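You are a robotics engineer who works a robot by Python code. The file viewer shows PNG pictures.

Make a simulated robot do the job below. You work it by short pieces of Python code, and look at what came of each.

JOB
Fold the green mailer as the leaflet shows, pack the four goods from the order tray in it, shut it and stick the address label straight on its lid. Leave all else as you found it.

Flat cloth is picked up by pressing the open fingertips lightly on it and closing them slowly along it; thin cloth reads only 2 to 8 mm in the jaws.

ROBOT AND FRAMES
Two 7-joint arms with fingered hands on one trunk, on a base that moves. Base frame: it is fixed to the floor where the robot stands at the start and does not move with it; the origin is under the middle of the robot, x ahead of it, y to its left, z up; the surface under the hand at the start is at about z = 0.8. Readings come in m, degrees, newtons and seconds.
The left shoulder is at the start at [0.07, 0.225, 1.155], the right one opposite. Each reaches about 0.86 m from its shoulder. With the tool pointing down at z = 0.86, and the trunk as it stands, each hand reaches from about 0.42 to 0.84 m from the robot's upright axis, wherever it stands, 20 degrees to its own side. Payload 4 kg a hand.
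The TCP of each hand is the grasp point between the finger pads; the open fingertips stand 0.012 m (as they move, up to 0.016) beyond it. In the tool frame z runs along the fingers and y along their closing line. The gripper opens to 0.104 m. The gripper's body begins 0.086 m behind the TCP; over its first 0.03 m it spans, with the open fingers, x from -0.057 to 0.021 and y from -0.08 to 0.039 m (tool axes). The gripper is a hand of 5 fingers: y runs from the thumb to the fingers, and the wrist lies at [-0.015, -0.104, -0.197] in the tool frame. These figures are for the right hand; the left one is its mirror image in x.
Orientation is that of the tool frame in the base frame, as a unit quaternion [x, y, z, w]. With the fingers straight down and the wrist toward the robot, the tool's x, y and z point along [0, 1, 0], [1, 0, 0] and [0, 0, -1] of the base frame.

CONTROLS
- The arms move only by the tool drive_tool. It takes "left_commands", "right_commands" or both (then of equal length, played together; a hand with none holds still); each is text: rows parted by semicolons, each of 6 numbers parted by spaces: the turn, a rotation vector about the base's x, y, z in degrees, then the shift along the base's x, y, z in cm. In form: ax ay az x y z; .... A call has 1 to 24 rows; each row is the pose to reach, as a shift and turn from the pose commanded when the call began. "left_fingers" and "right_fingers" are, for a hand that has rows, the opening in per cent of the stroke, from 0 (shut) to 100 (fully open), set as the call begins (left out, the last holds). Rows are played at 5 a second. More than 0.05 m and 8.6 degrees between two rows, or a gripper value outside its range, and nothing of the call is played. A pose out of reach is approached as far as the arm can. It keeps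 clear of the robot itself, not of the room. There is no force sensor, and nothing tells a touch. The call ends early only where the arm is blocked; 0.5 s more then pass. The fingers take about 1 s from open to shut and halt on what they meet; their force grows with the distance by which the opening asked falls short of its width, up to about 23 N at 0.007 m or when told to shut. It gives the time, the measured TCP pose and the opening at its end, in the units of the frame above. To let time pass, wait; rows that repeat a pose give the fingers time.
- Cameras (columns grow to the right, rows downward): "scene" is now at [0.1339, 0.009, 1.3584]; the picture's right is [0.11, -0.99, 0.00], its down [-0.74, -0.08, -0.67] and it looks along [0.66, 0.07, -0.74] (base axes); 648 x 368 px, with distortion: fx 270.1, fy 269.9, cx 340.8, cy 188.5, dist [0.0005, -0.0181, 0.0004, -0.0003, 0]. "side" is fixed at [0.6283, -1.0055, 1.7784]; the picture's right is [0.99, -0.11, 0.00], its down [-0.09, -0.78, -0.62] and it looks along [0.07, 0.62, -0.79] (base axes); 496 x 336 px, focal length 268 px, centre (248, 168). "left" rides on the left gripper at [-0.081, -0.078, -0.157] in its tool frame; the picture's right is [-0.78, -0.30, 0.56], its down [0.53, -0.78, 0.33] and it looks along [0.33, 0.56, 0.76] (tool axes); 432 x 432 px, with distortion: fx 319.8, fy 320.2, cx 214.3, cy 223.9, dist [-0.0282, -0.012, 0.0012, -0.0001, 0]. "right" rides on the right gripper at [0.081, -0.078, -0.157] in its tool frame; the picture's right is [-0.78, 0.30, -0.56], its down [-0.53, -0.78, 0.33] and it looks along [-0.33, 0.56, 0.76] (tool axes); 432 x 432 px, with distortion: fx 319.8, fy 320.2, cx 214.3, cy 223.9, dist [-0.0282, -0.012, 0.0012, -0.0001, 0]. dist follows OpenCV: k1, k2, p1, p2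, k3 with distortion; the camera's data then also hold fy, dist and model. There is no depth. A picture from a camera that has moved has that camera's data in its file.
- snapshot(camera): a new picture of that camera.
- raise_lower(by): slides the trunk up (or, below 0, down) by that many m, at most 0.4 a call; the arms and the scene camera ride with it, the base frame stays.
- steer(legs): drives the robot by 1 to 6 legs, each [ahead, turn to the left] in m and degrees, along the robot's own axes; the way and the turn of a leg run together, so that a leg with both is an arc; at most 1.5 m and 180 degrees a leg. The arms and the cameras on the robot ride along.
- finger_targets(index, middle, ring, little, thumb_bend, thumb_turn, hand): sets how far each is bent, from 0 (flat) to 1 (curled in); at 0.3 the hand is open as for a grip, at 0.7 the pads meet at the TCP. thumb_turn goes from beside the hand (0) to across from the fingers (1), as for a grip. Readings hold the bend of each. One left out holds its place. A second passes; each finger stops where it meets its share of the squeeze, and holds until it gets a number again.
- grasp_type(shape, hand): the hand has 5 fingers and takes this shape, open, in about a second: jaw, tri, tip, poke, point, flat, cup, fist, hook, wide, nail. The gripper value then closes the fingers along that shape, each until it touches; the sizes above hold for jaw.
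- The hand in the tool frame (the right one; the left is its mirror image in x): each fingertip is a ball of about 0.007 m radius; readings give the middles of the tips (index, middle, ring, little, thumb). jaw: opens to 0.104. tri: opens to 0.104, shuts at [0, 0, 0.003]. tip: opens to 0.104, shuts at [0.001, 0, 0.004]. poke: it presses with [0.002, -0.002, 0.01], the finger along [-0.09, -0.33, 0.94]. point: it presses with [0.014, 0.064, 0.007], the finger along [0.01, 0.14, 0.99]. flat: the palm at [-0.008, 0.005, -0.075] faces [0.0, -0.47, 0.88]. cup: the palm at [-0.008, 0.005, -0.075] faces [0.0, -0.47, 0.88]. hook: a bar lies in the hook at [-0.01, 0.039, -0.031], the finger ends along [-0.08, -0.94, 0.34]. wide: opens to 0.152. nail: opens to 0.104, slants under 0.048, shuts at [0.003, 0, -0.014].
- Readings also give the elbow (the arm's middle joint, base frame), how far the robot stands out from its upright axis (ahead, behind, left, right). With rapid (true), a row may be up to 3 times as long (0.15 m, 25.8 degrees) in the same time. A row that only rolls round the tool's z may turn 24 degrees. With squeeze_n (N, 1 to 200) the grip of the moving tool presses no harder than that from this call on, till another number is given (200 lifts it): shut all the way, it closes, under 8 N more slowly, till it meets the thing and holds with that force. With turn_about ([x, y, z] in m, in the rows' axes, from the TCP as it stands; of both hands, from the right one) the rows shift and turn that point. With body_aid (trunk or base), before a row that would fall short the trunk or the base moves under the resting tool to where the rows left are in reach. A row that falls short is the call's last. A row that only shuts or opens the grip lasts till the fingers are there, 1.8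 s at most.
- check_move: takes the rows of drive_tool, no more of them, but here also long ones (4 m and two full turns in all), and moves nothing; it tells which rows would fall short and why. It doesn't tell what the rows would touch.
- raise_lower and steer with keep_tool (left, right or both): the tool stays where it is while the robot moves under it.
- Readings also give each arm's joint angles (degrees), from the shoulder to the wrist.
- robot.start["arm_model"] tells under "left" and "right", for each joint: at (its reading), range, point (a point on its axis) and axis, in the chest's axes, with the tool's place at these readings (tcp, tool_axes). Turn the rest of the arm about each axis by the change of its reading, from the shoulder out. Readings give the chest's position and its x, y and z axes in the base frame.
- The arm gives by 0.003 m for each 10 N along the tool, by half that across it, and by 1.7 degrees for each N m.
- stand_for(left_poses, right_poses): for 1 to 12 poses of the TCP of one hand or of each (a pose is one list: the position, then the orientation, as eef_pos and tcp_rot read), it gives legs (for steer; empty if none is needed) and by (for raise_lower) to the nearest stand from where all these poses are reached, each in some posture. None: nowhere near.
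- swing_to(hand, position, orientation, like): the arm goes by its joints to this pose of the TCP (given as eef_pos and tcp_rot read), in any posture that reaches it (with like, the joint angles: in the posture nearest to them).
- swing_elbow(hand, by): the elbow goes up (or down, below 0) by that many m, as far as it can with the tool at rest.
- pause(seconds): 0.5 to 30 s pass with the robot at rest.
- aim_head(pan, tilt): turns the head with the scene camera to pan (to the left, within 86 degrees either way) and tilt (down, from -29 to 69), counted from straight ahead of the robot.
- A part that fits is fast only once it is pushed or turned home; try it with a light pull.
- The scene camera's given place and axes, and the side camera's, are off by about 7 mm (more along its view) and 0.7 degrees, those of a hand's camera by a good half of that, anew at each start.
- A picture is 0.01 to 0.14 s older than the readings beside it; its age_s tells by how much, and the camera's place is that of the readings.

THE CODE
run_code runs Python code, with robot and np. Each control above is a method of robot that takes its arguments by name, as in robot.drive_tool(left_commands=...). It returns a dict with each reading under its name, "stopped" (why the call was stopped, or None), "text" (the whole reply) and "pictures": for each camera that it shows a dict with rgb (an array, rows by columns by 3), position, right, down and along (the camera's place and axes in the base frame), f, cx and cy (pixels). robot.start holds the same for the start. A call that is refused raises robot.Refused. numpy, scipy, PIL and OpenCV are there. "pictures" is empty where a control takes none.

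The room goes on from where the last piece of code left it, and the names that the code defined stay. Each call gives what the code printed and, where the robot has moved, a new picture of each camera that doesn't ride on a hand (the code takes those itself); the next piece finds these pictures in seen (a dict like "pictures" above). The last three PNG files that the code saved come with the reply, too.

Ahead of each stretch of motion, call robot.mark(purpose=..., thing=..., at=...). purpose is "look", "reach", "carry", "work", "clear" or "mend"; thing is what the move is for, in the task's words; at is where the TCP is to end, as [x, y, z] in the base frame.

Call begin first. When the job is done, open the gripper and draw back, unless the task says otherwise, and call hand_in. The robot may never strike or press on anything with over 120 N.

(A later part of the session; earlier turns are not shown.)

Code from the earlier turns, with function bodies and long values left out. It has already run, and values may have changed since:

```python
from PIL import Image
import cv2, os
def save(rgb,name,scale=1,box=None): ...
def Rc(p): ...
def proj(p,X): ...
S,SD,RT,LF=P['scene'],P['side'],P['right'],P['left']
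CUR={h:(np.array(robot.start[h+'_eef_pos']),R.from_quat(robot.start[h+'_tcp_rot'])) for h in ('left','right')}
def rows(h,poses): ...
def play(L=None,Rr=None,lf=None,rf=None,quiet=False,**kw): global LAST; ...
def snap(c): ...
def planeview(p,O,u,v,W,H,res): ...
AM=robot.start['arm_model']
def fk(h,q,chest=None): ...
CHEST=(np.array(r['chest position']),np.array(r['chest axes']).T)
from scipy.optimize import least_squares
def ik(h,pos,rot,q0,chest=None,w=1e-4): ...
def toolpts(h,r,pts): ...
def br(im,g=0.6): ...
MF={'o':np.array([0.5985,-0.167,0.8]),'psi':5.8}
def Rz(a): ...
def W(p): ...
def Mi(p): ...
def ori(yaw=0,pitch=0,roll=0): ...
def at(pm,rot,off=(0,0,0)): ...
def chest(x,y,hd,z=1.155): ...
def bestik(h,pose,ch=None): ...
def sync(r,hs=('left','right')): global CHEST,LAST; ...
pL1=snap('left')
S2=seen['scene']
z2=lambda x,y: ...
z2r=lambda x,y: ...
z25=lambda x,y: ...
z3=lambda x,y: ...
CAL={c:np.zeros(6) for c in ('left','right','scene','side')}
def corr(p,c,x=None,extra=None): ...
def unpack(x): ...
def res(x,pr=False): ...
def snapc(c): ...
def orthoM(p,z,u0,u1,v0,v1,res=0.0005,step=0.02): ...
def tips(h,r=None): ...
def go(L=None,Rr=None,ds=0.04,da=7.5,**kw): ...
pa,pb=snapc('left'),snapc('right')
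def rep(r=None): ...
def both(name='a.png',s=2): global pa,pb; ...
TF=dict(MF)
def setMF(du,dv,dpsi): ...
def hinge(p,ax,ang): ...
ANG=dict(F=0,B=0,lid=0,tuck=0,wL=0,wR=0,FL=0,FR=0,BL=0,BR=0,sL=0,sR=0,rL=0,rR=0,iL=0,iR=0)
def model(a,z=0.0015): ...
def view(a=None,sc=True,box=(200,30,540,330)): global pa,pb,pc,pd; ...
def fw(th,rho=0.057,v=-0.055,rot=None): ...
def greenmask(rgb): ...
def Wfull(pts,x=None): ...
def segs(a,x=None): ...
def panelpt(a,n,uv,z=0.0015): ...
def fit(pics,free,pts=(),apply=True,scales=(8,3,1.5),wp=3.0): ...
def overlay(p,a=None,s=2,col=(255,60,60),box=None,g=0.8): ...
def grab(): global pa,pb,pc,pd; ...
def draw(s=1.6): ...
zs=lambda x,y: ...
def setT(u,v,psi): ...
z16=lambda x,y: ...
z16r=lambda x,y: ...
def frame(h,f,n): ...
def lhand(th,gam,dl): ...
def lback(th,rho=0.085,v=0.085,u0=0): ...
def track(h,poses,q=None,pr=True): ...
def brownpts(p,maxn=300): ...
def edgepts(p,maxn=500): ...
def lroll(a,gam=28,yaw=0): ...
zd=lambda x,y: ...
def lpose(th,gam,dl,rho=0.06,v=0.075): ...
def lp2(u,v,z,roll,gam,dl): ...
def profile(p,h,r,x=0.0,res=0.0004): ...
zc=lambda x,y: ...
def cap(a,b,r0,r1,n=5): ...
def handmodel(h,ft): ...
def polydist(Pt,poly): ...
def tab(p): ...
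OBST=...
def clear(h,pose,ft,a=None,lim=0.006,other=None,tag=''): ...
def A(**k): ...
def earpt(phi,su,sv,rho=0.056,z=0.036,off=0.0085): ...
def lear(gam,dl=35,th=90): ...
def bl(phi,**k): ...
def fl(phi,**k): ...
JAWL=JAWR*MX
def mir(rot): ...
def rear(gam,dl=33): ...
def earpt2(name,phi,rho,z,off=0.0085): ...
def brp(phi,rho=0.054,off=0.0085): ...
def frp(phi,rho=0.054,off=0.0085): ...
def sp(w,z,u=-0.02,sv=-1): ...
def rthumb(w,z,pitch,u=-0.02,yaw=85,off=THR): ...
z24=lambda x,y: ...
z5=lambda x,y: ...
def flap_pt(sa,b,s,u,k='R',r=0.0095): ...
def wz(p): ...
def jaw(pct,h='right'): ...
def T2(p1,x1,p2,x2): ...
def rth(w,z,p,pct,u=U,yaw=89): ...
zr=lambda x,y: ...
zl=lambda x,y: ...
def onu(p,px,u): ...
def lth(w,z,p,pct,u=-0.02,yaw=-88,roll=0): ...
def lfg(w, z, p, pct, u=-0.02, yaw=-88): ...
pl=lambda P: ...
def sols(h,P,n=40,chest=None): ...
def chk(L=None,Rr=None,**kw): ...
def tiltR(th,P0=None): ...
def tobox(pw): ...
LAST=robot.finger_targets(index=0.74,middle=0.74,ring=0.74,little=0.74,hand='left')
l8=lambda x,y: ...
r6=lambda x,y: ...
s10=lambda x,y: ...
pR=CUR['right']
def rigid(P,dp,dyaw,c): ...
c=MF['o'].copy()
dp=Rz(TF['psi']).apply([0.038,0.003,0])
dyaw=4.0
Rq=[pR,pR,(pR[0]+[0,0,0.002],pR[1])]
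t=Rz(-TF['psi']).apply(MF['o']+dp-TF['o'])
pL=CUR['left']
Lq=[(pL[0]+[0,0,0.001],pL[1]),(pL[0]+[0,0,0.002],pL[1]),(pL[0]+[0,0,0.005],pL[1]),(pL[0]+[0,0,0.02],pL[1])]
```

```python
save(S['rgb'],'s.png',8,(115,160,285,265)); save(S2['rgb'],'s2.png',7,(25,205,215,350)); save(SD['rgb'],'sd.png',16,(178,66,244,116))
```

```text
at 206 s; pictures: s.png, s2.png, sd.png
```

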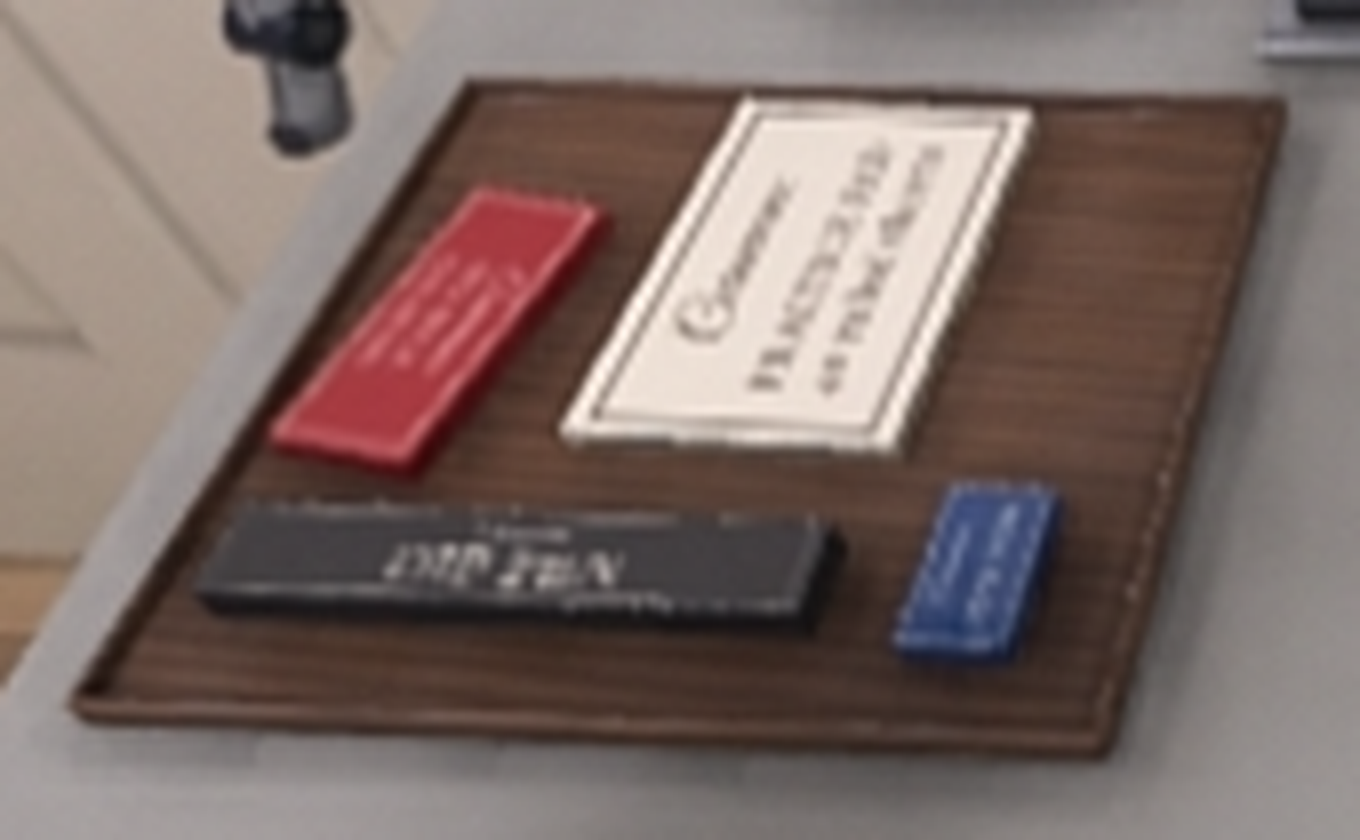

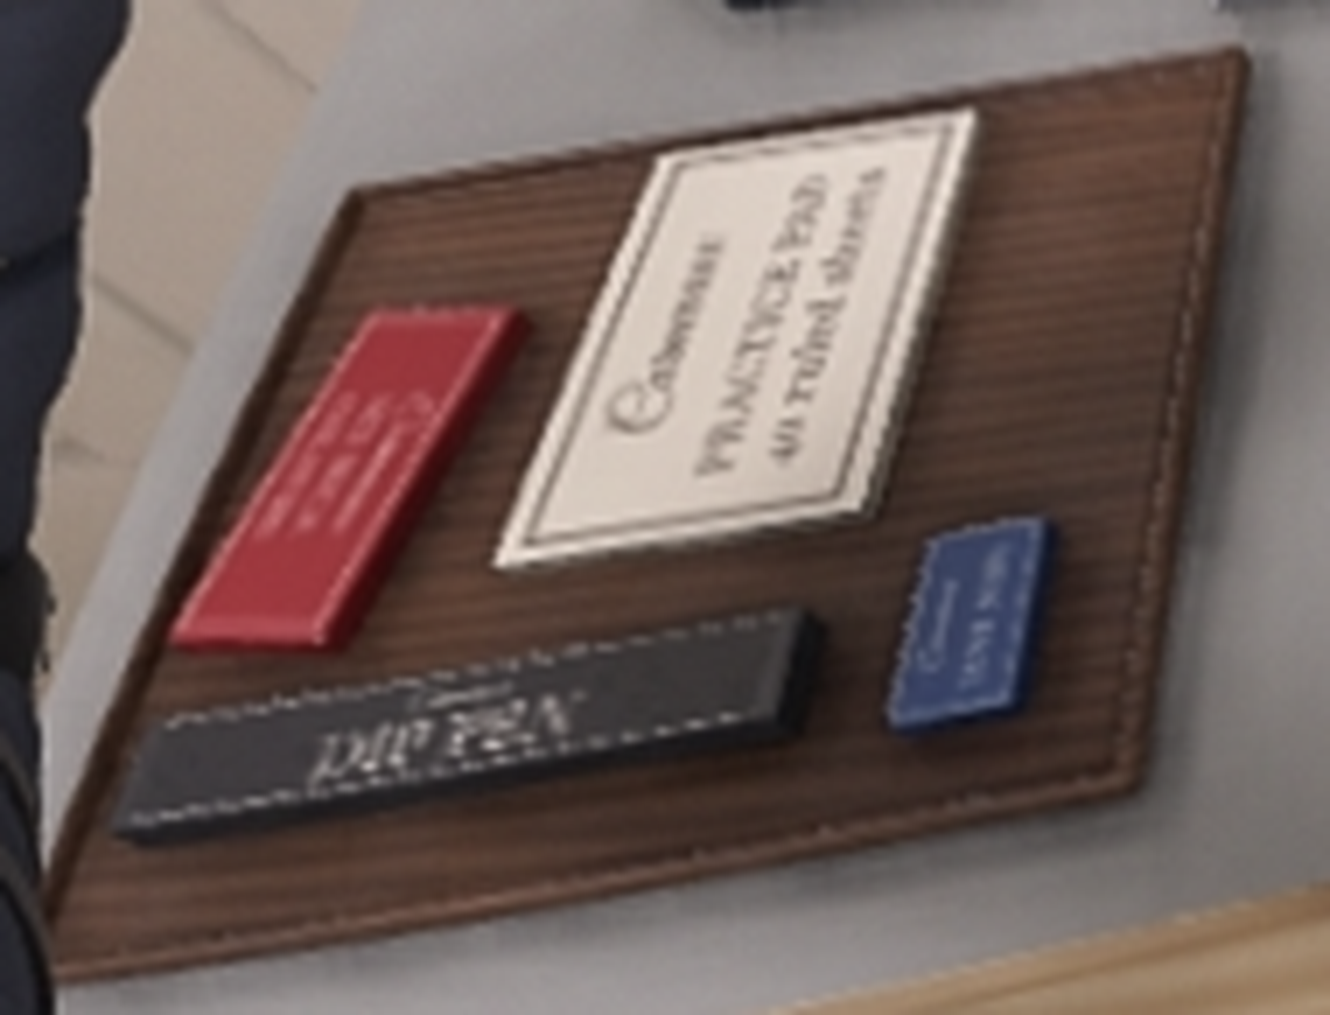

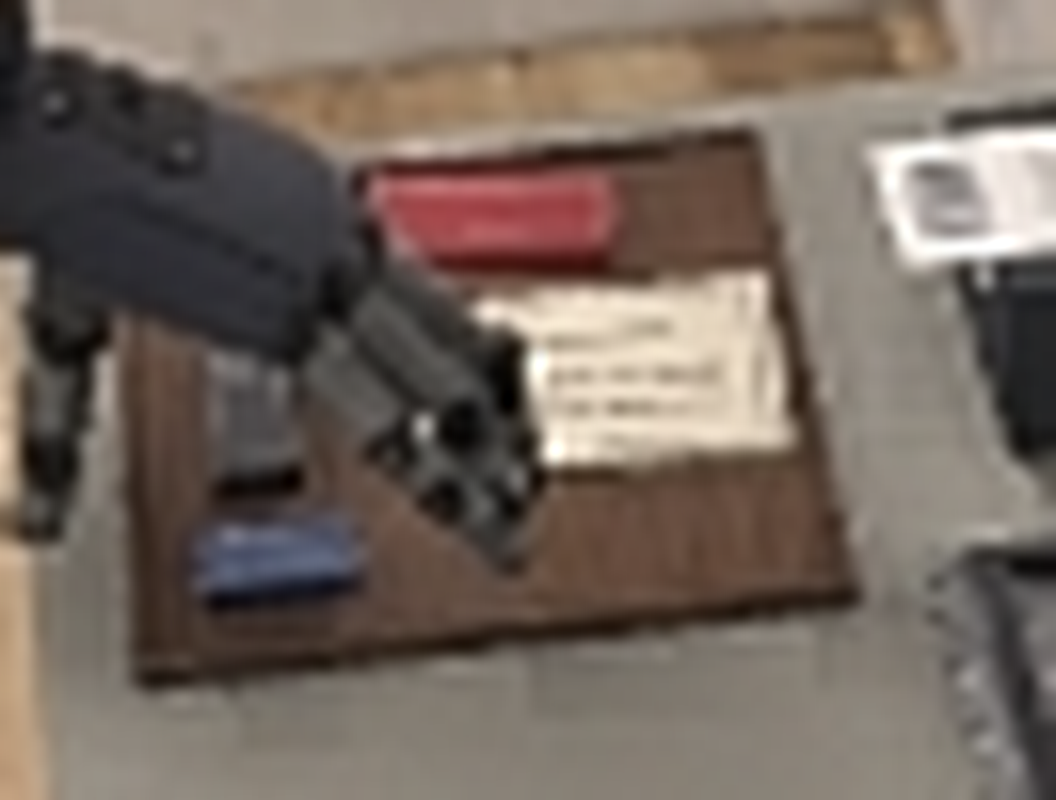

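```python
cS,cS2,cSD=corr(S,'scene'),corr(S2,'scene'),corr(SD,'side')
a8=lambda x,y:(115+x/8-.5,160+y/8-.5); a7=lambda x,y:(25+x/7-.5,205+y/7-.5); a16=lambda x,y:(178+x/16-.5,66+y/16-.5)
SG={'FL':(1,1),'FR':(1,-1),'NR':(-1,-1),'NL':(-1,1)}
OB={'pad':[(cS,a8,dict(FL=(745,97),FR=(1032,112),NR=(890,447),NL=(560,432),bNR=(903,458))),(cS2,a7,dict(FL=(660,155),FR=(975,108),NR=(860,513),NL=(493,567),bNR=(872,520))),(cSD,a16,dict(FL=(765,268),FR=(797,440)))],
'red':[(cS,a8,dict(FL=(478,187),FR=(603,208),NR=(410,462),NL=(268,438),bNR=(420,478),bFR=(612,225))),(cS2,a7,dict(FL=(372,310),FR=(518,307),NR=(328,645),NL=(170,640),bNR=(345,655),bFR=(535,320))),(cSD,a16,dict(NL=(368,178),FL=(612,172),FR=(612,243)))],
'pen':[(cS,a8,dict(FL=(252,500),FR=(835,520),NR=(800,612),NL=(195,592),bNR=(815,632),bFR=(848,540))),(cS2,a7,dict(FL=(165,712),FR=(805,607),NR=(778,725),NL=(108,835),bNR=(800,738),bFR=(825,622))),(cSD,a16,dict(NR=(215,480),FR=(300,468)))],
'nib':[(cS,a8,dict(FL=(955,482),FR=(1058,487),NR=(1005,650),NL=(893,643),bNR=(1015,665))),(cS2,a7,dict(FL=(932,533),FR=(1045,517),NR=(1012,708),NL=(885,725),bFR=(1060,528),bNR=(1025,718))),(cSD,a16,dict(NL=(205,525),FL=(355,518),FR=(362,572),NR=(198,585)))],
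'tray':[(cS,a8,dict(FL=(468,78),FR=(1285,102),NR=(1108,748),NL=(70,705))),(cS2,a7,dict(FL=(352,187),FR=(1243,45),NR=(1135,795))),(cSD,a16,dict(FL=(760,128),FR=(860,595),NR=(137,680)))]}
def corner(x,k):
    b=k[0]=='b'; s=SG[k[-2:]]; c,sn=np.cos(np.radians(x[2])),np.sin(np.radians(x[2]))
    a_,b_=s[0]*x[3]/2,s[1]*x[4]/2
    return np.array([x[0]+c*a_-sn*b_,x[1]+sn*a_+c*b_,x[5]-(x[6] if b else 0)])
def fitrect(obs,x0):
    def f(x): return np.concatenate([proj(p,corner(x,k))[0]-np.array(cv(*px)) for p,cv,dd in obs for k,px in dd.items()]+[[(x[6]-0.012)*5]])
    s=least_squares(f,x0,x_scale=[.01,.01,1,.01,.01,.01,.01]); return s.x,np.abs(s.fun).max()
G={}
for n,obs in OB.items():
    G[n],e=fitrect(obs,[0.53,0.42,5,0.1,0.1,0.82,0.012]); print(n,np.round(G[n],4),round(e,1))
```

```text
pad [0.57   0.3895 2.6425 0.1493 0.1055 0.816  0.0068] 1.1
red [ 0.5328  0.4994 -5.6756  0.1098  0.0496  0.8162  0.0079] 1.5
pen [0.4435 0.4235 3.5338 0.0332 0.1804 0.823  0.0105] 1.1
nib [0.4587 0.2902 3.5103 0.0565 0.0325 0.8173 0.009 ] 0.7
tray [0.5269 0.3959 3.8474 0.2604 0.3021 0.8097 0.012 ] 1.2
at 206 s; pictures: none, as the robot has not moved
```

```python
def oriW(yaw,pitch=0,roll=0): return ori(yaw-MF['psi'],pitch,roll)
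def gp(n,yawoff,z,pitch=0,off=(0.003,0,0)):
    g=G[n]; r=oriW(g[2]+yawoff,pitch); return (np.array([g[0],g[1],z])-r.apply(off),r)
print(MF['psi'],MF['o'])
pL=CUR['left']
up=(pL[0]+[0,0,0.065],pL[1])
seq=[up,gp('pad',-90,0.90),gp('pad',-90,0.816),gp('pad',-90,0.90),at((-0.03,0.2,0.125),ori(-45,0)),at((-0.003,0.02,0.12),ori(0,0)),at((-0.003,0,0.014),ori(0,0)),at((-0.003,0,0.11),ori(0,0))]
chk(seq)
for nm,P in (('padpick',seq[2]),('padhi',seq[5]),('padplace',seq[6]),('nib0',gp('nib',0,0.816)),('nib-90',gp('nib',-90,0.816)),('red',gp('red',-90,0.816)),('pen',gp('pen',0,0.816)),('penhi',gp('pen',0,0.90))):
    print(nm); 
    for q in sols('left',P,24)[:3]: print('   ',np.round(q).astype(int))
```

```text
-3.6463036686532426 [ 0.5653 -0.1659  0.8   ]
left hand would fall short: row 6, 7, 8 (row 6: joint 1, 2 at its end (1 is at the shoulder); short by 0.094 m and 23.0 degrees; another posture of the arm reaches the last pose; with body_aid the robot looks for a place from which the rows are in reach)
padpick
    [ 41  89 -66  82 -46  65  81]
    [ 34  89 -59  82 -46  65  81]
    [ -6  88 -17  82 -49  66  82]
padhi
    [  77   15  -84  107 -138  101  -85]
    [  27  -20  -30  107  -29 -110   29]
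    [  27  -20  -30  107  -30 -109   28]
padplace
    [  95    3 -122   98 -127   72  -60]
    [ 68  12 -91  98  31 -92  97]
    [  99    1 -127   98 -124   68  -57]
nib0
nib-90
    [ 56 102 -91 117 125 -43 -84]
    [ 55 102 -90 117 125 -43 -84]
    [  86  103 -115  117  -62   49  101]
red
    [ 13  90 -43  64 -40  80  57]
    [ 25  90 -55  64 -41  81  57]
    [ 30  90 -61  64 -41  81  57]
pen
    [ 91  17 122 129 137  91  42]
    [116  33 127 129 129  69  22]
    [-29  14  59 129  47 -84 -15]
penhi
    [134  25 113 135 115  62  28]
    [-49  33  67 135  62 -78   7]
    [ 62 133 -93 135  60 -27  41]
at 206 s; pictures: scene, side
```

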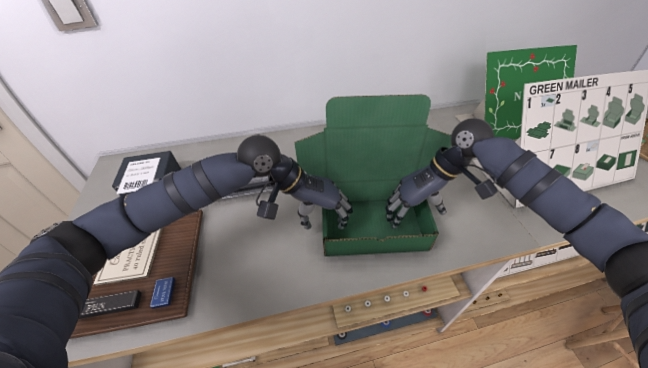

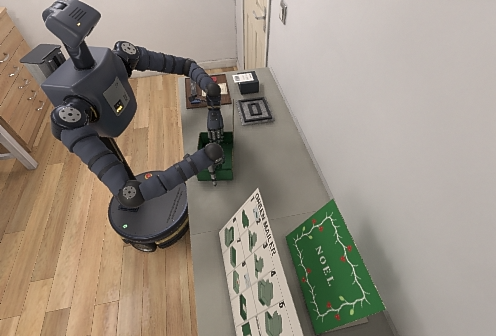

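```python
def chest_at(x,y,hd,dz):
    c0,R0_=CHEST; r=LAST['robot x, y, heading']; Rr_=Rz(hd-r[2]).as_matrix()
    return (np.array([x,y,0])+Rr_@(c0-np.array([r[0],r[1],0]))+[0,0,dz],Rr_@R0_)
def ikm(h,P,q0,chest=None,wm=0.002):
    rg=np.array(AM[h]['range']); mid=rg.mean(1); hw=(rg[:,1]-rg[:,0])/2
    def f(q):
        p,rr,_=fk(h,q,chest); m=np.minimum(q-rg[:,0],rg[:,1]-q)
        return np.r_[p-P[0],0.2*(rr*P[1].inv()).as_rotvec(),wm*np.exp(-m/20),1e-4*np.radians(q-q0)]
    s=least_squares(f,np.clip(q0,rg[:,0]+1,rg[:,1]-1),bounds=(rg[:,0],rg[:,1]),x_scale=50,max_nfev=60); e=np.linalg.norm(f(s.x)[:6])
    return s.x,e,np.min(np.minimum(s.x-rg[:,0],rg[:,1]-s.x))
KEY=dict(padpick=gp('pad',-90,0.816),padhi=at((-0.003,0,0.12),ori(0,0)),padplace=at((-0.003,0,0.014),ori(0,0)),nib0=gp('nib',0,0.816),nib0hi=gp('nib',0,0.88),red=gp('red',-90,0.816),pen=gp('pen',0,0.816),penhi=gp('pen',0,0.88),
 labpick=(np.array([0.695,0.41,0.89]),oriW(5,70)),labplace=at((-0.05,-0.02,0.10),ori(0,60)),clapL=at((0.04,0.15,0.17),ori(-60,50)))
seed=dict(padpick=[20,70,-40,82,125,-65,-90],padhi=[60,10,-80,100,20,-95,80],padplace=[60,10,-80,100,20,-95,80],nib0=[20,40,0,120,50,-90,10],nib0hi=[20,40,0,120,50,-90,10],red=[20,80,-40,70,130,-75,-110],pen=[10,60,10,115,70,-85,10],penhi=[10,60,10,115,70,-85,10],labpick=[20,20,20,100,30,-30,0],labplace=[30,0,-50,100,-20,-40,60],clapL=[20,15,-20,110,80,-50,-40])
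for st in ((0.075,-0.012,-14.2,0.1),(0.0,0.007,-14.2,0.0),(0.0,0.007,-14.2,0.08),(0.0,0.0,0,0.05),(0.02,0.0,0,0.1),(-0.03,0.0,0,0.0),(0.02,0.0,8,0.05)):
    ch=chest_at(*st); out=[]
    for k,P in KEY.items():
        q,e,m=ikm('left',P,np.array(seed[k],float),ch); out.append('%s %s'%(k,'X' if e>0.002 else int(m)))
    print(st,' | '.join(out))
```

```text
(0.075, -0.012, -14.2, 0.1) padpick 46 | padhi 31 | padplace 32 | nib0 14 | nib0hi 4 | red 31 | pen 27 | penhi 18 | labpick 51 | labplace 22 | clapL 37
(0.0, 0.007, -14.2, 0.0) padpick 38 | padhi 32 | padplace 31 | nib0 9 | nib0hi 4 | red 25 | pen 21 | penhi 16 | labpick 56 | labplace 22 | clapL 42
(0.0, 0.007, -14.2, 0.08) padpick 40 | padhi 31 | padplace 29 | nib0 19 | nib0hi 11 | red 26 | pen 29 | penhi 22 | labpick 57 | labplace 22 | clapL 50
(0.0, 0.0, 0, 0.05) padpick 36 | padhi 14 | padplace 11 | nib0 23 | nib0hi 17 | red X | pen 31 | penhi 25 | labpick 50 | labplace 13 | clapL 43
(0.02, 0.0, 0, 0.1) padpick 39 | padhi 14 | padplace 11 | nib0 26 | nib0hi 18 | red X | pen 35 | penhi 27 | labpick 51 | labplace 12 | clapL 44
(-0.03, 0.0, 0, 0.0) padpick 31 | padhi 12 | padplace 11 | nib0 24 | nib0hi 19 | red X | pen 31 | penhi 27 | labpick 52 | labplace 13 | clapL 41
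(0.02, 0.0, 8, 0.05) padpick 35 | padhi 4 | padplace 2 | nib0 25 | nib0hi 19 | red X | pen 32 | penhi 26 | labpick 48 | labplace 7 | clapL 38
at 206 s; pictures: none, as the robot has not moved
```

```python
robot.mark(purpose='clear',thing='green mailer',at=[float(x) for x in CUR['left'][0]+[0,0,0.1]])
r=robot.raise_lower(by=0.1); sync(r); print(r['stopped'],r['left_eef_pos'],r['right_eef_pos'],r['chest position'],r['left_joint angles'])
grab(); draw()
```

```text
None [0.5569, -0.05, 0.9375] [0.5552, -0.272, 0.9221] [0.0748, -0.0095, 1.2464] [51.4, 40.5, -59.5, 105.7, -101.1, 66.4, 153.7]
at 207 s; pictures: scene, side, a.png, b.png
```

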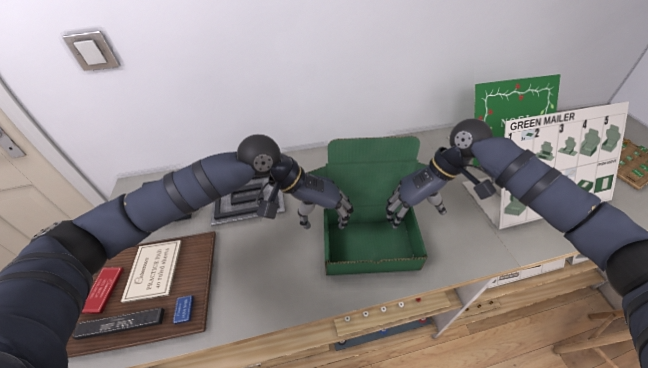

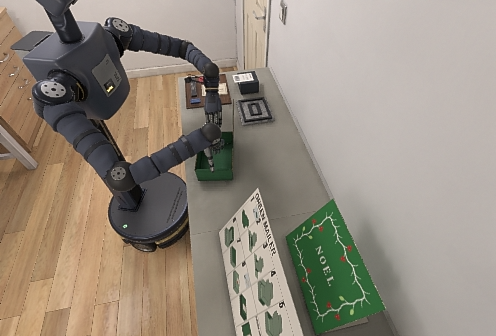

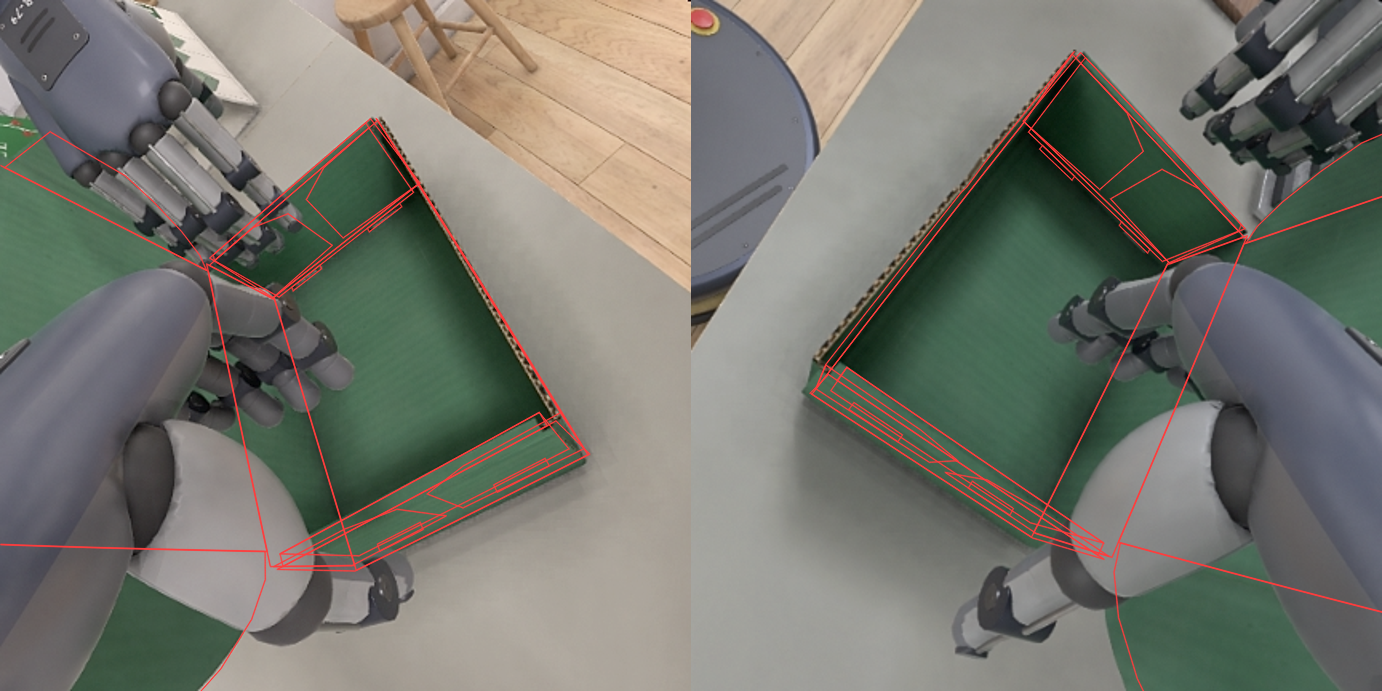

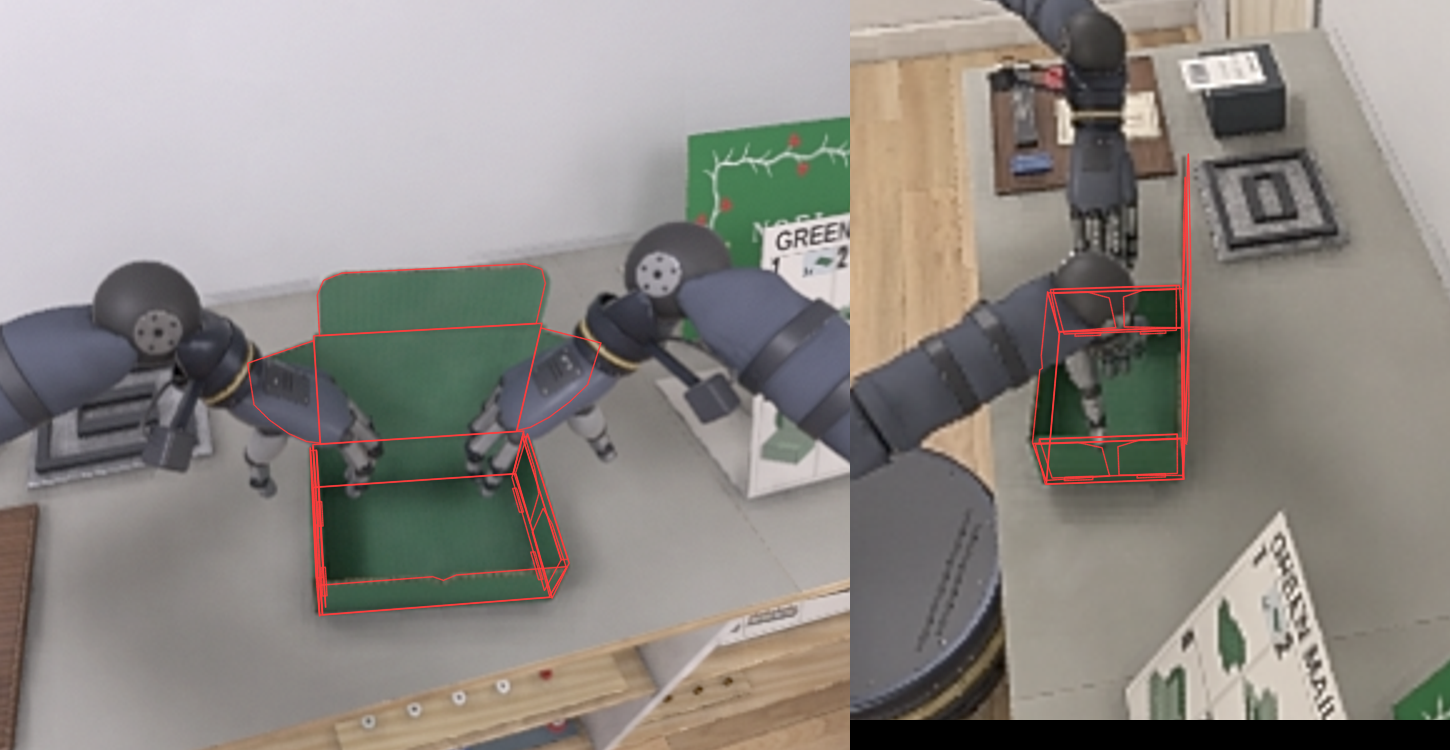

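```python
d=fit([pa,pb,pc],['u','v','psi','F','B','lid'])
def packseq(pre):
    return pre+[gp('pad',-90,0.90),gp('pad',-90,0.816),gp('pad',-90,0.90),at((-0.03,0.25,0.125),ori(-50,0)),at((-0.003,0.0,0.12),ori(0,0)),at((-0.003,0,0.014),ori(0,0))]
for nm,pre in (('straight',[]),('pitch40',[at((-0.02,0.25,0.16),ori(-80,40))]),('yaw-50p30',[at((-0.02,0.25,0.15),ori(-55,30))]),('yaw-30',[at((-0.02,0.25,0.15),ori(-30,20))]),('yaw-60p50',[at((-0.02,0.22,0.18),ori(-60,50))]),('yaw-45p0',[at((-0.02,0.3,0.15),ori(-45,0))])):
    print(nm,end=': '); chk(packseq(pre))
```

```text
{'u': -3.7, 'v': 0.7, 'psi': -1.6, 'F': 90.0, 'B': 87.4, 'lid': -2.0}
box in table frame [-33.4  -0.9] -10.9
straight: left hand would fall short: row 5, 6 (row 5: joint 5, 7 at its end (1 is at the shoulder); short by 0.172 m and 34.0 degrees; another posture of the arm reaches the last pose; with body_aid the robot looks for a place from which the rows are in reach)
pitch40: left hand would fall short: row 6, 7 (row 6: joint 5, 7 at its end (1 is at the shoulder); short by 0.172 m and 34.0 degrees; another posture of the arm reaches the last pose; with body_aid the robot looks for a place from which the rows are in reach)
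yaw-50p30: left hand would fall short: row 6, 7 (row 6: joint 1, 2 at its end (1 is at the shoulder); short by 0.163 m and 32.0 degrees; another posture of the arm reaches the last pose; with body_aid the robot looks for a place from which the rows are in reach)
yaw-30: left hand would fall short: row 6, 7 (row 6: joint 5, 7 at its end (1 is at the shoulder); short by 0.173 m and 34.0 degrees; another posture of the arm reaches the last pose; with body_aid the robot looks for a place from which the rows are in reach)
yaw-60p50: left hand would fall short: row 6, 7 (row 6: joint 1, 2 at its end (1 is at the shoulder); short by 0.164 m and 33.0 degrees; another posture of the arm reaches the last pose; with body_aid the robot looks for a place from which the rows are in reach)
yaw-45p0: left hand would fall short: row 6, 7 (row 6: joint 5, 7 at its end (1 is at the shoulder); short by 0.172 m and 34.0 degrees; another posture of the arm reaches the last pose; with body_aid the robot looks for a place from which the rows are in reach)
at 207 s; pictures: scene, side
```

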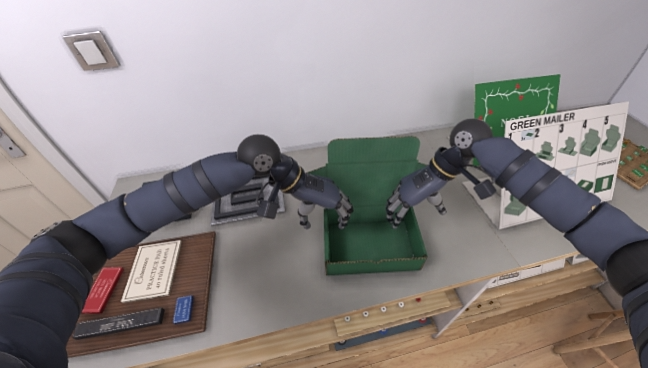

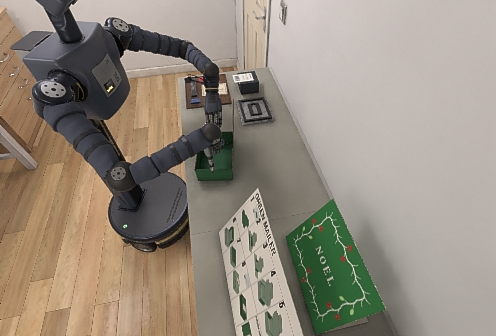

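```python
B=gp('pad',-90,0.92)
qB,e,m=ikm('left',B,np.array([30,75,-50,85,128,-60,-90.])); print(np.round(qB),e,m)
A1=at((-0.04,0.28,0.17),ori(-90,0))
for nm,q0 in (('now',np.array(LAST['left_joint angles'])),('A1',ik('left',A1[0],A1[1],np.array(LAST['left_joint angles']))[0])):
    print(nm,np.round(q0))
    for t in np.linspace(0,1,9):
        p,rr,_=fk('left',q0+(qB-q0)*t); print('  ',np.round(Mi(p),3),np.round(rr.apply([0,0,1]),2),end=' '); clear('left',(p,rr),JAWL,lim=0.05)
```

```text
[ 47.  91. -71.  84. 134. -66. -98.] 4.471605828106265e-06 29.95094262299446
now [  51.   40.  -60.  106. -101.   66.  154.]
   [-0.016  0.115  0.139] [-0.  0. -1.]  lid/lit 49; lid/litT 50; lid/palm 48; tuck/palm 48; wL/palm 49
   [-0.016  0.096  0.174] [-0.02 -0.39 -0.92]  
   [0.042 0.11  0.22 ] [ 0.17 -0.66 -0.73]  lid/midT 48; lid/ring 49; lid/ringT 43; tuck/mid 42; tuck/midT 39; tuck/ring 26; tuck/ringT 24; tuck/lit 16; tuck/litT 15; wL/th 35; wL/thT 31
   [0.132 0.182 0.236] [ 0.51 -0.6  -0.62]  tuck/idx 43; tuck/idxT 42
   [0.195 0.307 0.204] [ 0.7  -0.24 -0.68]  
   [0.185 0.441 0.144] [ 0.58  0.15 -0.8 ]  
   [0.112 0.533 0.094] [ 0.29  0.35 -0.89]  disp/idx 12; disp/idxT 13; disp/mid 10; disp/midT 5; disp/ring 13; disp/ringT 4; disp/th 12; disp/thT 0
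   [0.021 0.566 0.083] [ 0.07  0.29 -0.95]  disp/ring 7; disp/ringT 14; disp/lit 4; disp/litT -4
   [-0.045  0.552  0.12 ] [-0.  0. -1.]  
A1 [ 44.  69. -51. 114. -79.  65. 133.]
   [-0.04  0.28  0.17] [-0.  0. -1.]  
   [-0.013  0.237  0.215] [ 0.11 -0.42 -0.9 ]  
   [0.057 0.245 0.262] [ 0.38 -0.6  -0.71]  
   [0.137 0.315 0.274] [ 0.67 -0.43 -0.6 ]  
   [0.179 0.422 0.239] [ 0.75 -0.06 -0.66]  
   [0.159 0.522 0.177] [ 0.57  0.26 -0.78]  
   [0.091 0.579 0.122] [ 0.29  0.39 -0.88]  disp/idx 18; disp/idxT 10; disp/midT 16
   [0.012 0.583 0.099] [ 0.08  0.3  -0.95]  disp/ring 13; disp/ringT 11; disp/litT 13
   [-0.045  0.552  0.12 ] [-0.  0. -1.]
at 207 s; pictures: none, as the robot has not moved
```

```python
def minclear(h,pose,ft,a=None):
    nm,C,Rr=handmodel(h,ft); Pw=pose[0]+pose[1].apply(C)
    polys={k:Wfull(v_) for k,v_ in model(a or ANG).items() if not k.startswith('slot')}; polys.update(OBST)
    best=min(((polydist(Pw,poly)-Rr).min(),k) for k,poly in polys.items()); return best
qn=np.array(LAST['left_joint angles'])
for An,Aa in (('A1',at((-0.04,0.26,0.16),ori(-90,0))),('A2',at((-0.05,0.22,0.17),ori(-80,25))),('A3',at((-0.06,0.2,0.17),ori(-70,30)))):
    q0=ik('left',Aa[0],Aa[1],qn)[0]
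    for Bn,Bb in (('B1',(np.array([0.53,0.36,1.0]),oriW(-87,0))),('B2',(np.array([0.52,0.32,1.0]),oriW(-80,25))),('B3',(np.array([0.52,0.28,0.98]),oriW(-70,30)))):
        qb,e,m=ikm('left',Bb,np.array([40,80,-60,95,125,-50,-80.]),wm=0.0005)
        PP=[fk('left',q0+(qb-q0)*t)[:2] for t in np.linspace(0,1,13)]
        mc=min(minclear('left',P,JAWL) for P in PP); L=sum(np.linalg.norm(a[0]-b[0]) for a,b in zip(PP,PP[1:]))
        print(An,np.round(q0).astype(int),Bn,np.round(qb).astype(int),'clear %.3f %s'%mc,'len %.2f'%L)
```

```text
A1 [ 44  65 -52 114 -83  65 136] B1 [ 59 101 -74 100 132 -68 -86] clear 0.073 disp len 0.76
A1 [ 44  65 -52 114 -83  65 136] B2 [ 107  107 -122   99  148  -68  -94] clear 0.080 disp len 0.82
A1 [ 44  65 -52 114 -83  65 136] B3 [-31  46  41 107 117 -75 -71] clear 0.073 disp len 0.83
A2 [ 18  68 -33 118 -67  41 123] B1 [ 59 101 -74 100 132 -68 -86] clear 0.061 disp len 0.66
A2 [ 18  68 -33 118 -67  41 123] B2 [ 107  107 -122   99  148  -68  -94] clear 0.066 disp len 0.71
A2 [ 18  68 -33 118 -67  41 123] B3 [-31  46  41 107 117 -75 -71] clear 0.068 disp len 0.67
A3 [ 17  73 -42 125 -73  20 132] B1 [ 59 101 -74 100 132 -68 -86] clear 0.048 disp len 0.61
A3 [ 17  73 -42 125 -73  20 132] B2 [ 107  107 -122   99  148  -68  -94] clear 0.049 disp len 0.66
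A3 [ 17  73 -42 125 -73  20 132] B3 [-31  46  41 107 117 -75 -71] clear 0.072 disp len 0.60
at 207 s; pictures: none, as the robot has not moved
```

```python
A2=at((-0.05,0.22,0.17),ori(-80,25)); B1=(np.array([0.54,0.37,0.99]),oriW(-87,0))
Rpark=at((-0.02,-0.245,0.16),ori(86,4))
robot.mark(purpose='reach',thing='practice pad',at=[float(x) for x in gp('pad',-90,0.816)[0]])
go([A2],[Rpark],ds=0.045,da=8.2)
q0=np.array(LAST['left_joint angles']); qb,e,m=ikm('left',B1,np.array([47,91,-71,84,134,-66,-98.]),wm=0.0005)
PP=[fk('left',q0+(qb-q0)*t)[:2] for t in np.linspace(0,1,17)]
print(np.round(q0),np.round(qb),min(minclear('left',P,JAWL) for P in PP))
```

```text
t 209.2 stopped None
  left [0.5304 0.0595 0.9739] err mm [-1.5  0.8  3.9] deg [-0.1 -0.1 -0.3] w 0.0615 q [21.8, 70.6, -38.6, 118.2, -64.0, 38.4, 121.3]
  right [ 0.5192 -0.4052  0.9611] err mm [-0.2  1.9  1.1] deg [ 0.  -0.3  0. ] w 0.1013 q [53.7, 51.1, -49.5, 78.8, 106.2, -85.4, -76.2]
[ 22.  71. -39. 118. -64.  38. 121.] [ 62.  99. -77.  97. 131. -69. -87.] (np.float64(0.048338087988574634), 'disp')
at 209 s; pictures: scene, side
```

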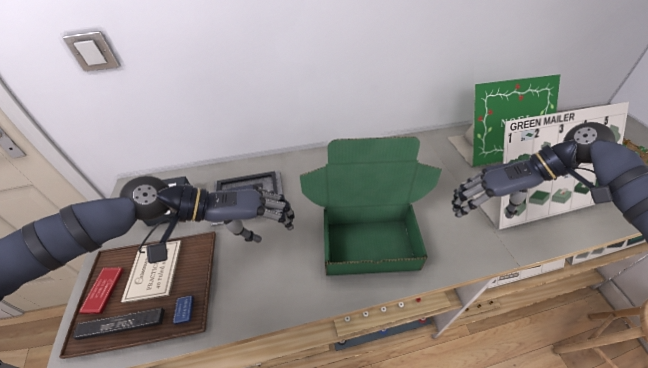

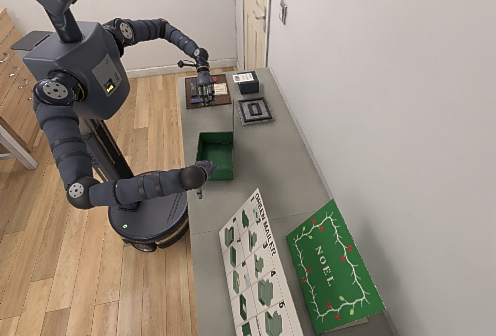

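```python
CUR['right']=(np.array(LAST['right_eef_pos']),CUR['right'][1])
B1=(np.array([0.53,0.365,1.0]),oriW(-87,0))
qb,e,m=ikm('left',B1,np.array([47,91,-71,84,134,-66,-98.]),wm=0.0003)
print(np.round(qb),min(minclear('left',fk('left',q0+(qb-q0)*t)[:2],JAWL) for t in np.linspace(0,1,17)))
r=robot.swing_to(hand='left',position=[float(x) for x in B1[0]],orientation=[float(x) for x in B1[1].as_quat()],like=[float(x) for x in qb]); print(r['stopped'],r['left_eef_pos'],r['left_joint angles'])
r=robot.grasp_type(shape='wide',hand='left'); LAST=r; CUR['left']=B1
CHEST=(np.array(r['chest position']),np.array(r['chest axes']).T)
print(r['left_eef_pos'],r['left_fingertips'],r['left_bend'],[ (k,r[k]) for k in r if 'open' in k or 'width' in k or 'grip' in k])
pa=snapc('left'); save(pa['rgb'],'l.png',2.4)
chk(packseq([]))
```

```text
[ 57. 101. -72. 100. 132. -68. -87.] (np.float64(0.057336045627589725), 'disp')
None [0.5295, 0.3642, 0.9996] [51.6, 102.1, -67.5, 99.9, 133.8, -67.5, -87.2]
[0.5297, 0.3647, 1.0001] [[-0.0057, 0.0814, -0.0128], [0.0105, 0.0825, -0.0129], [0.0271, 0.0788, -0.0148], [0.0454, 0.0748, -0.0348], [0.0002, -0.0835, -0.0139]] [0.16, 0.17, 0.16, 0.04, 0.0, 1.0] [('left_width', 0.1504), ('right_width', 0.1013)]
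every row is in reach
at 216 s; pictures: scene, side, l.png
```

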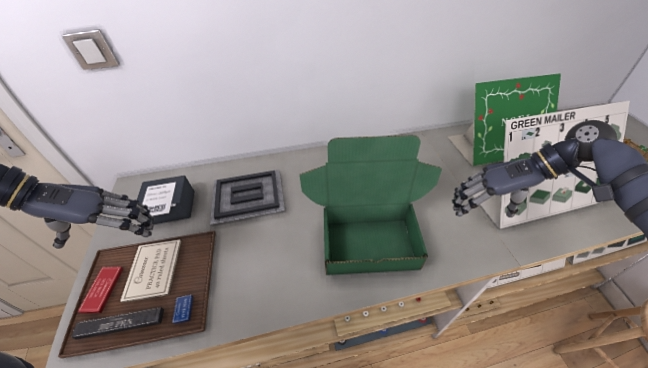

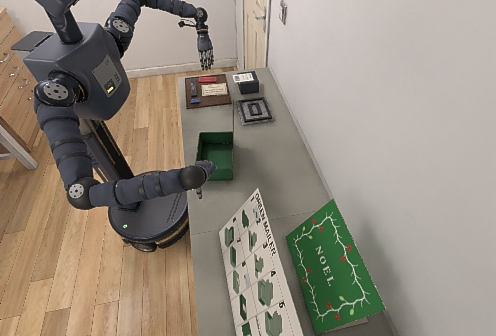

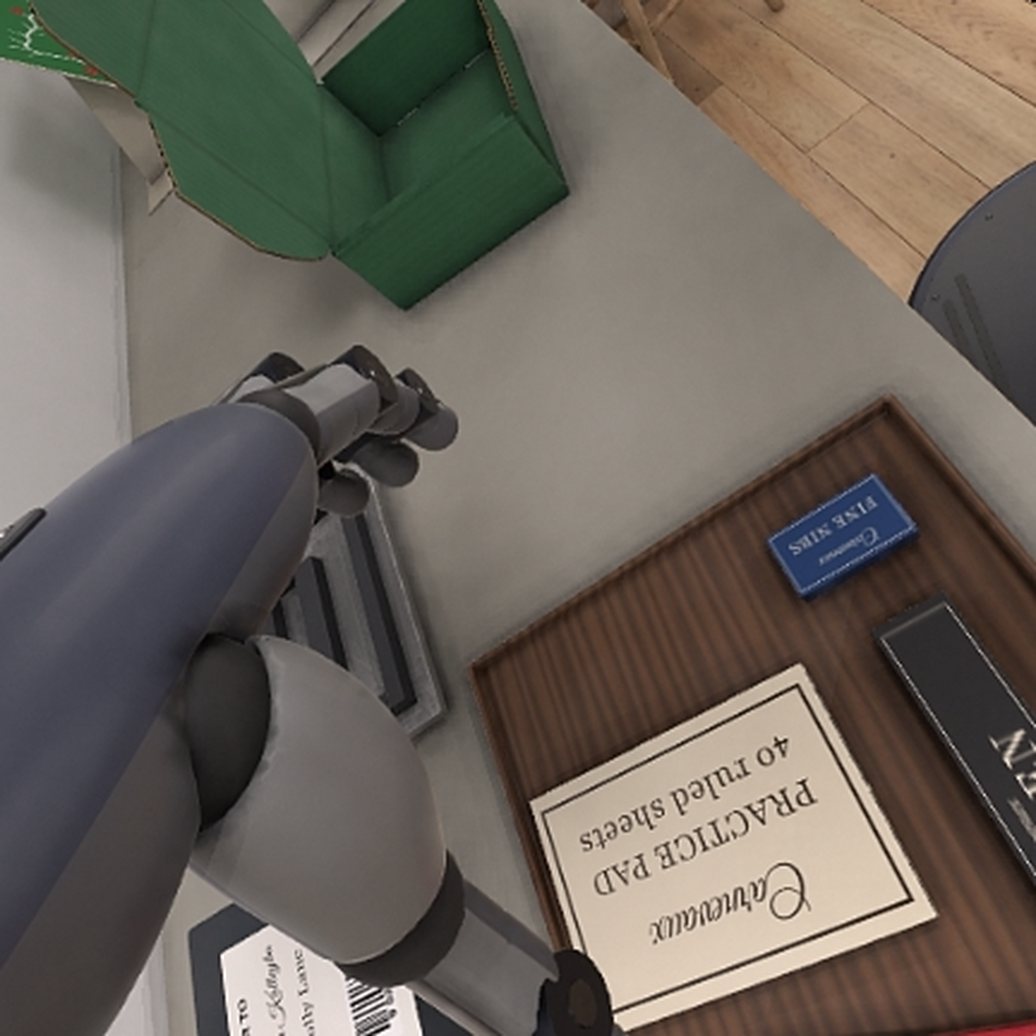

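```python
pT1=pa; pc=snapc('scene'); pT1s=pc
OB['pad'].append((pT1,z24,dict(NR=(803,663),FR=(531,803),NL=(935,912))))
OB['nib'].append((pT1,z24,dict(NR=(874,474),FR=(768,540),FL=(805,595),NL=(917,527))))
OB['pen'].append((pT1,z24,dict(NR=(945,596),FR=(873,631))))
OB['tray'].append((pT1,z24,dict(NR=(890,395),FR=(468,665))))
for n,obs in OB.items():
    G[n],e=fitrect(obs,G[n]); print(n,np.round(G[n],4),round(e,1))
def ovg(p,s,box=None):
    im=Image.fromarray(np.asarray(p['rgb']).astype(np.uint8)); box=box or (0,0,im.width,im.height); im=im.crop(box); im=np.array(im.resize((int(im.width*s),int(im.height*s)),Image.LANCZOS))
    for n,x in G.items():
        for pre in ('','b'):
            if pre and n=='tray': continue
            uv=proj(p,np.array([corner(x,pre+k) for k in ('FL','FR','NR','NL')])); uv=(uv+0.5-np.array(box[:2]))*s
            cv2.polylines(im,[np.round(uv).astype(np.int32)],True,(255,0,0) if not pre else (0,255,0),1,cv2.LINE_AA)
    return im
save(ovg(pT1,4,(190,150,432,432)),'l.png'); save(ovg(pc,7,(50,220,230,365)),'s.png')
```

```text
pad [0.5686 0.3866 2.637  0.147  0.1024 0.8195 0.0088] 1.6
red [ 0.5328  0.4994 -5.6756  0.1098  0.0496  0.8162  0.0079] 1.5
pen [0.4443 0.4237 3.7722 0.0318 0.1808 0.8227 0.0109] 1.4
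nib [0.4582 0.2883 4.0974 0.0544 0.0313 0.8202 0.0105] 1.6
tray [0.5269 0.3946 3.8548 0.2585 0.3025 0.8113 0.012 ] 2.2
at 216 s; pictures: l.png, s.png
```

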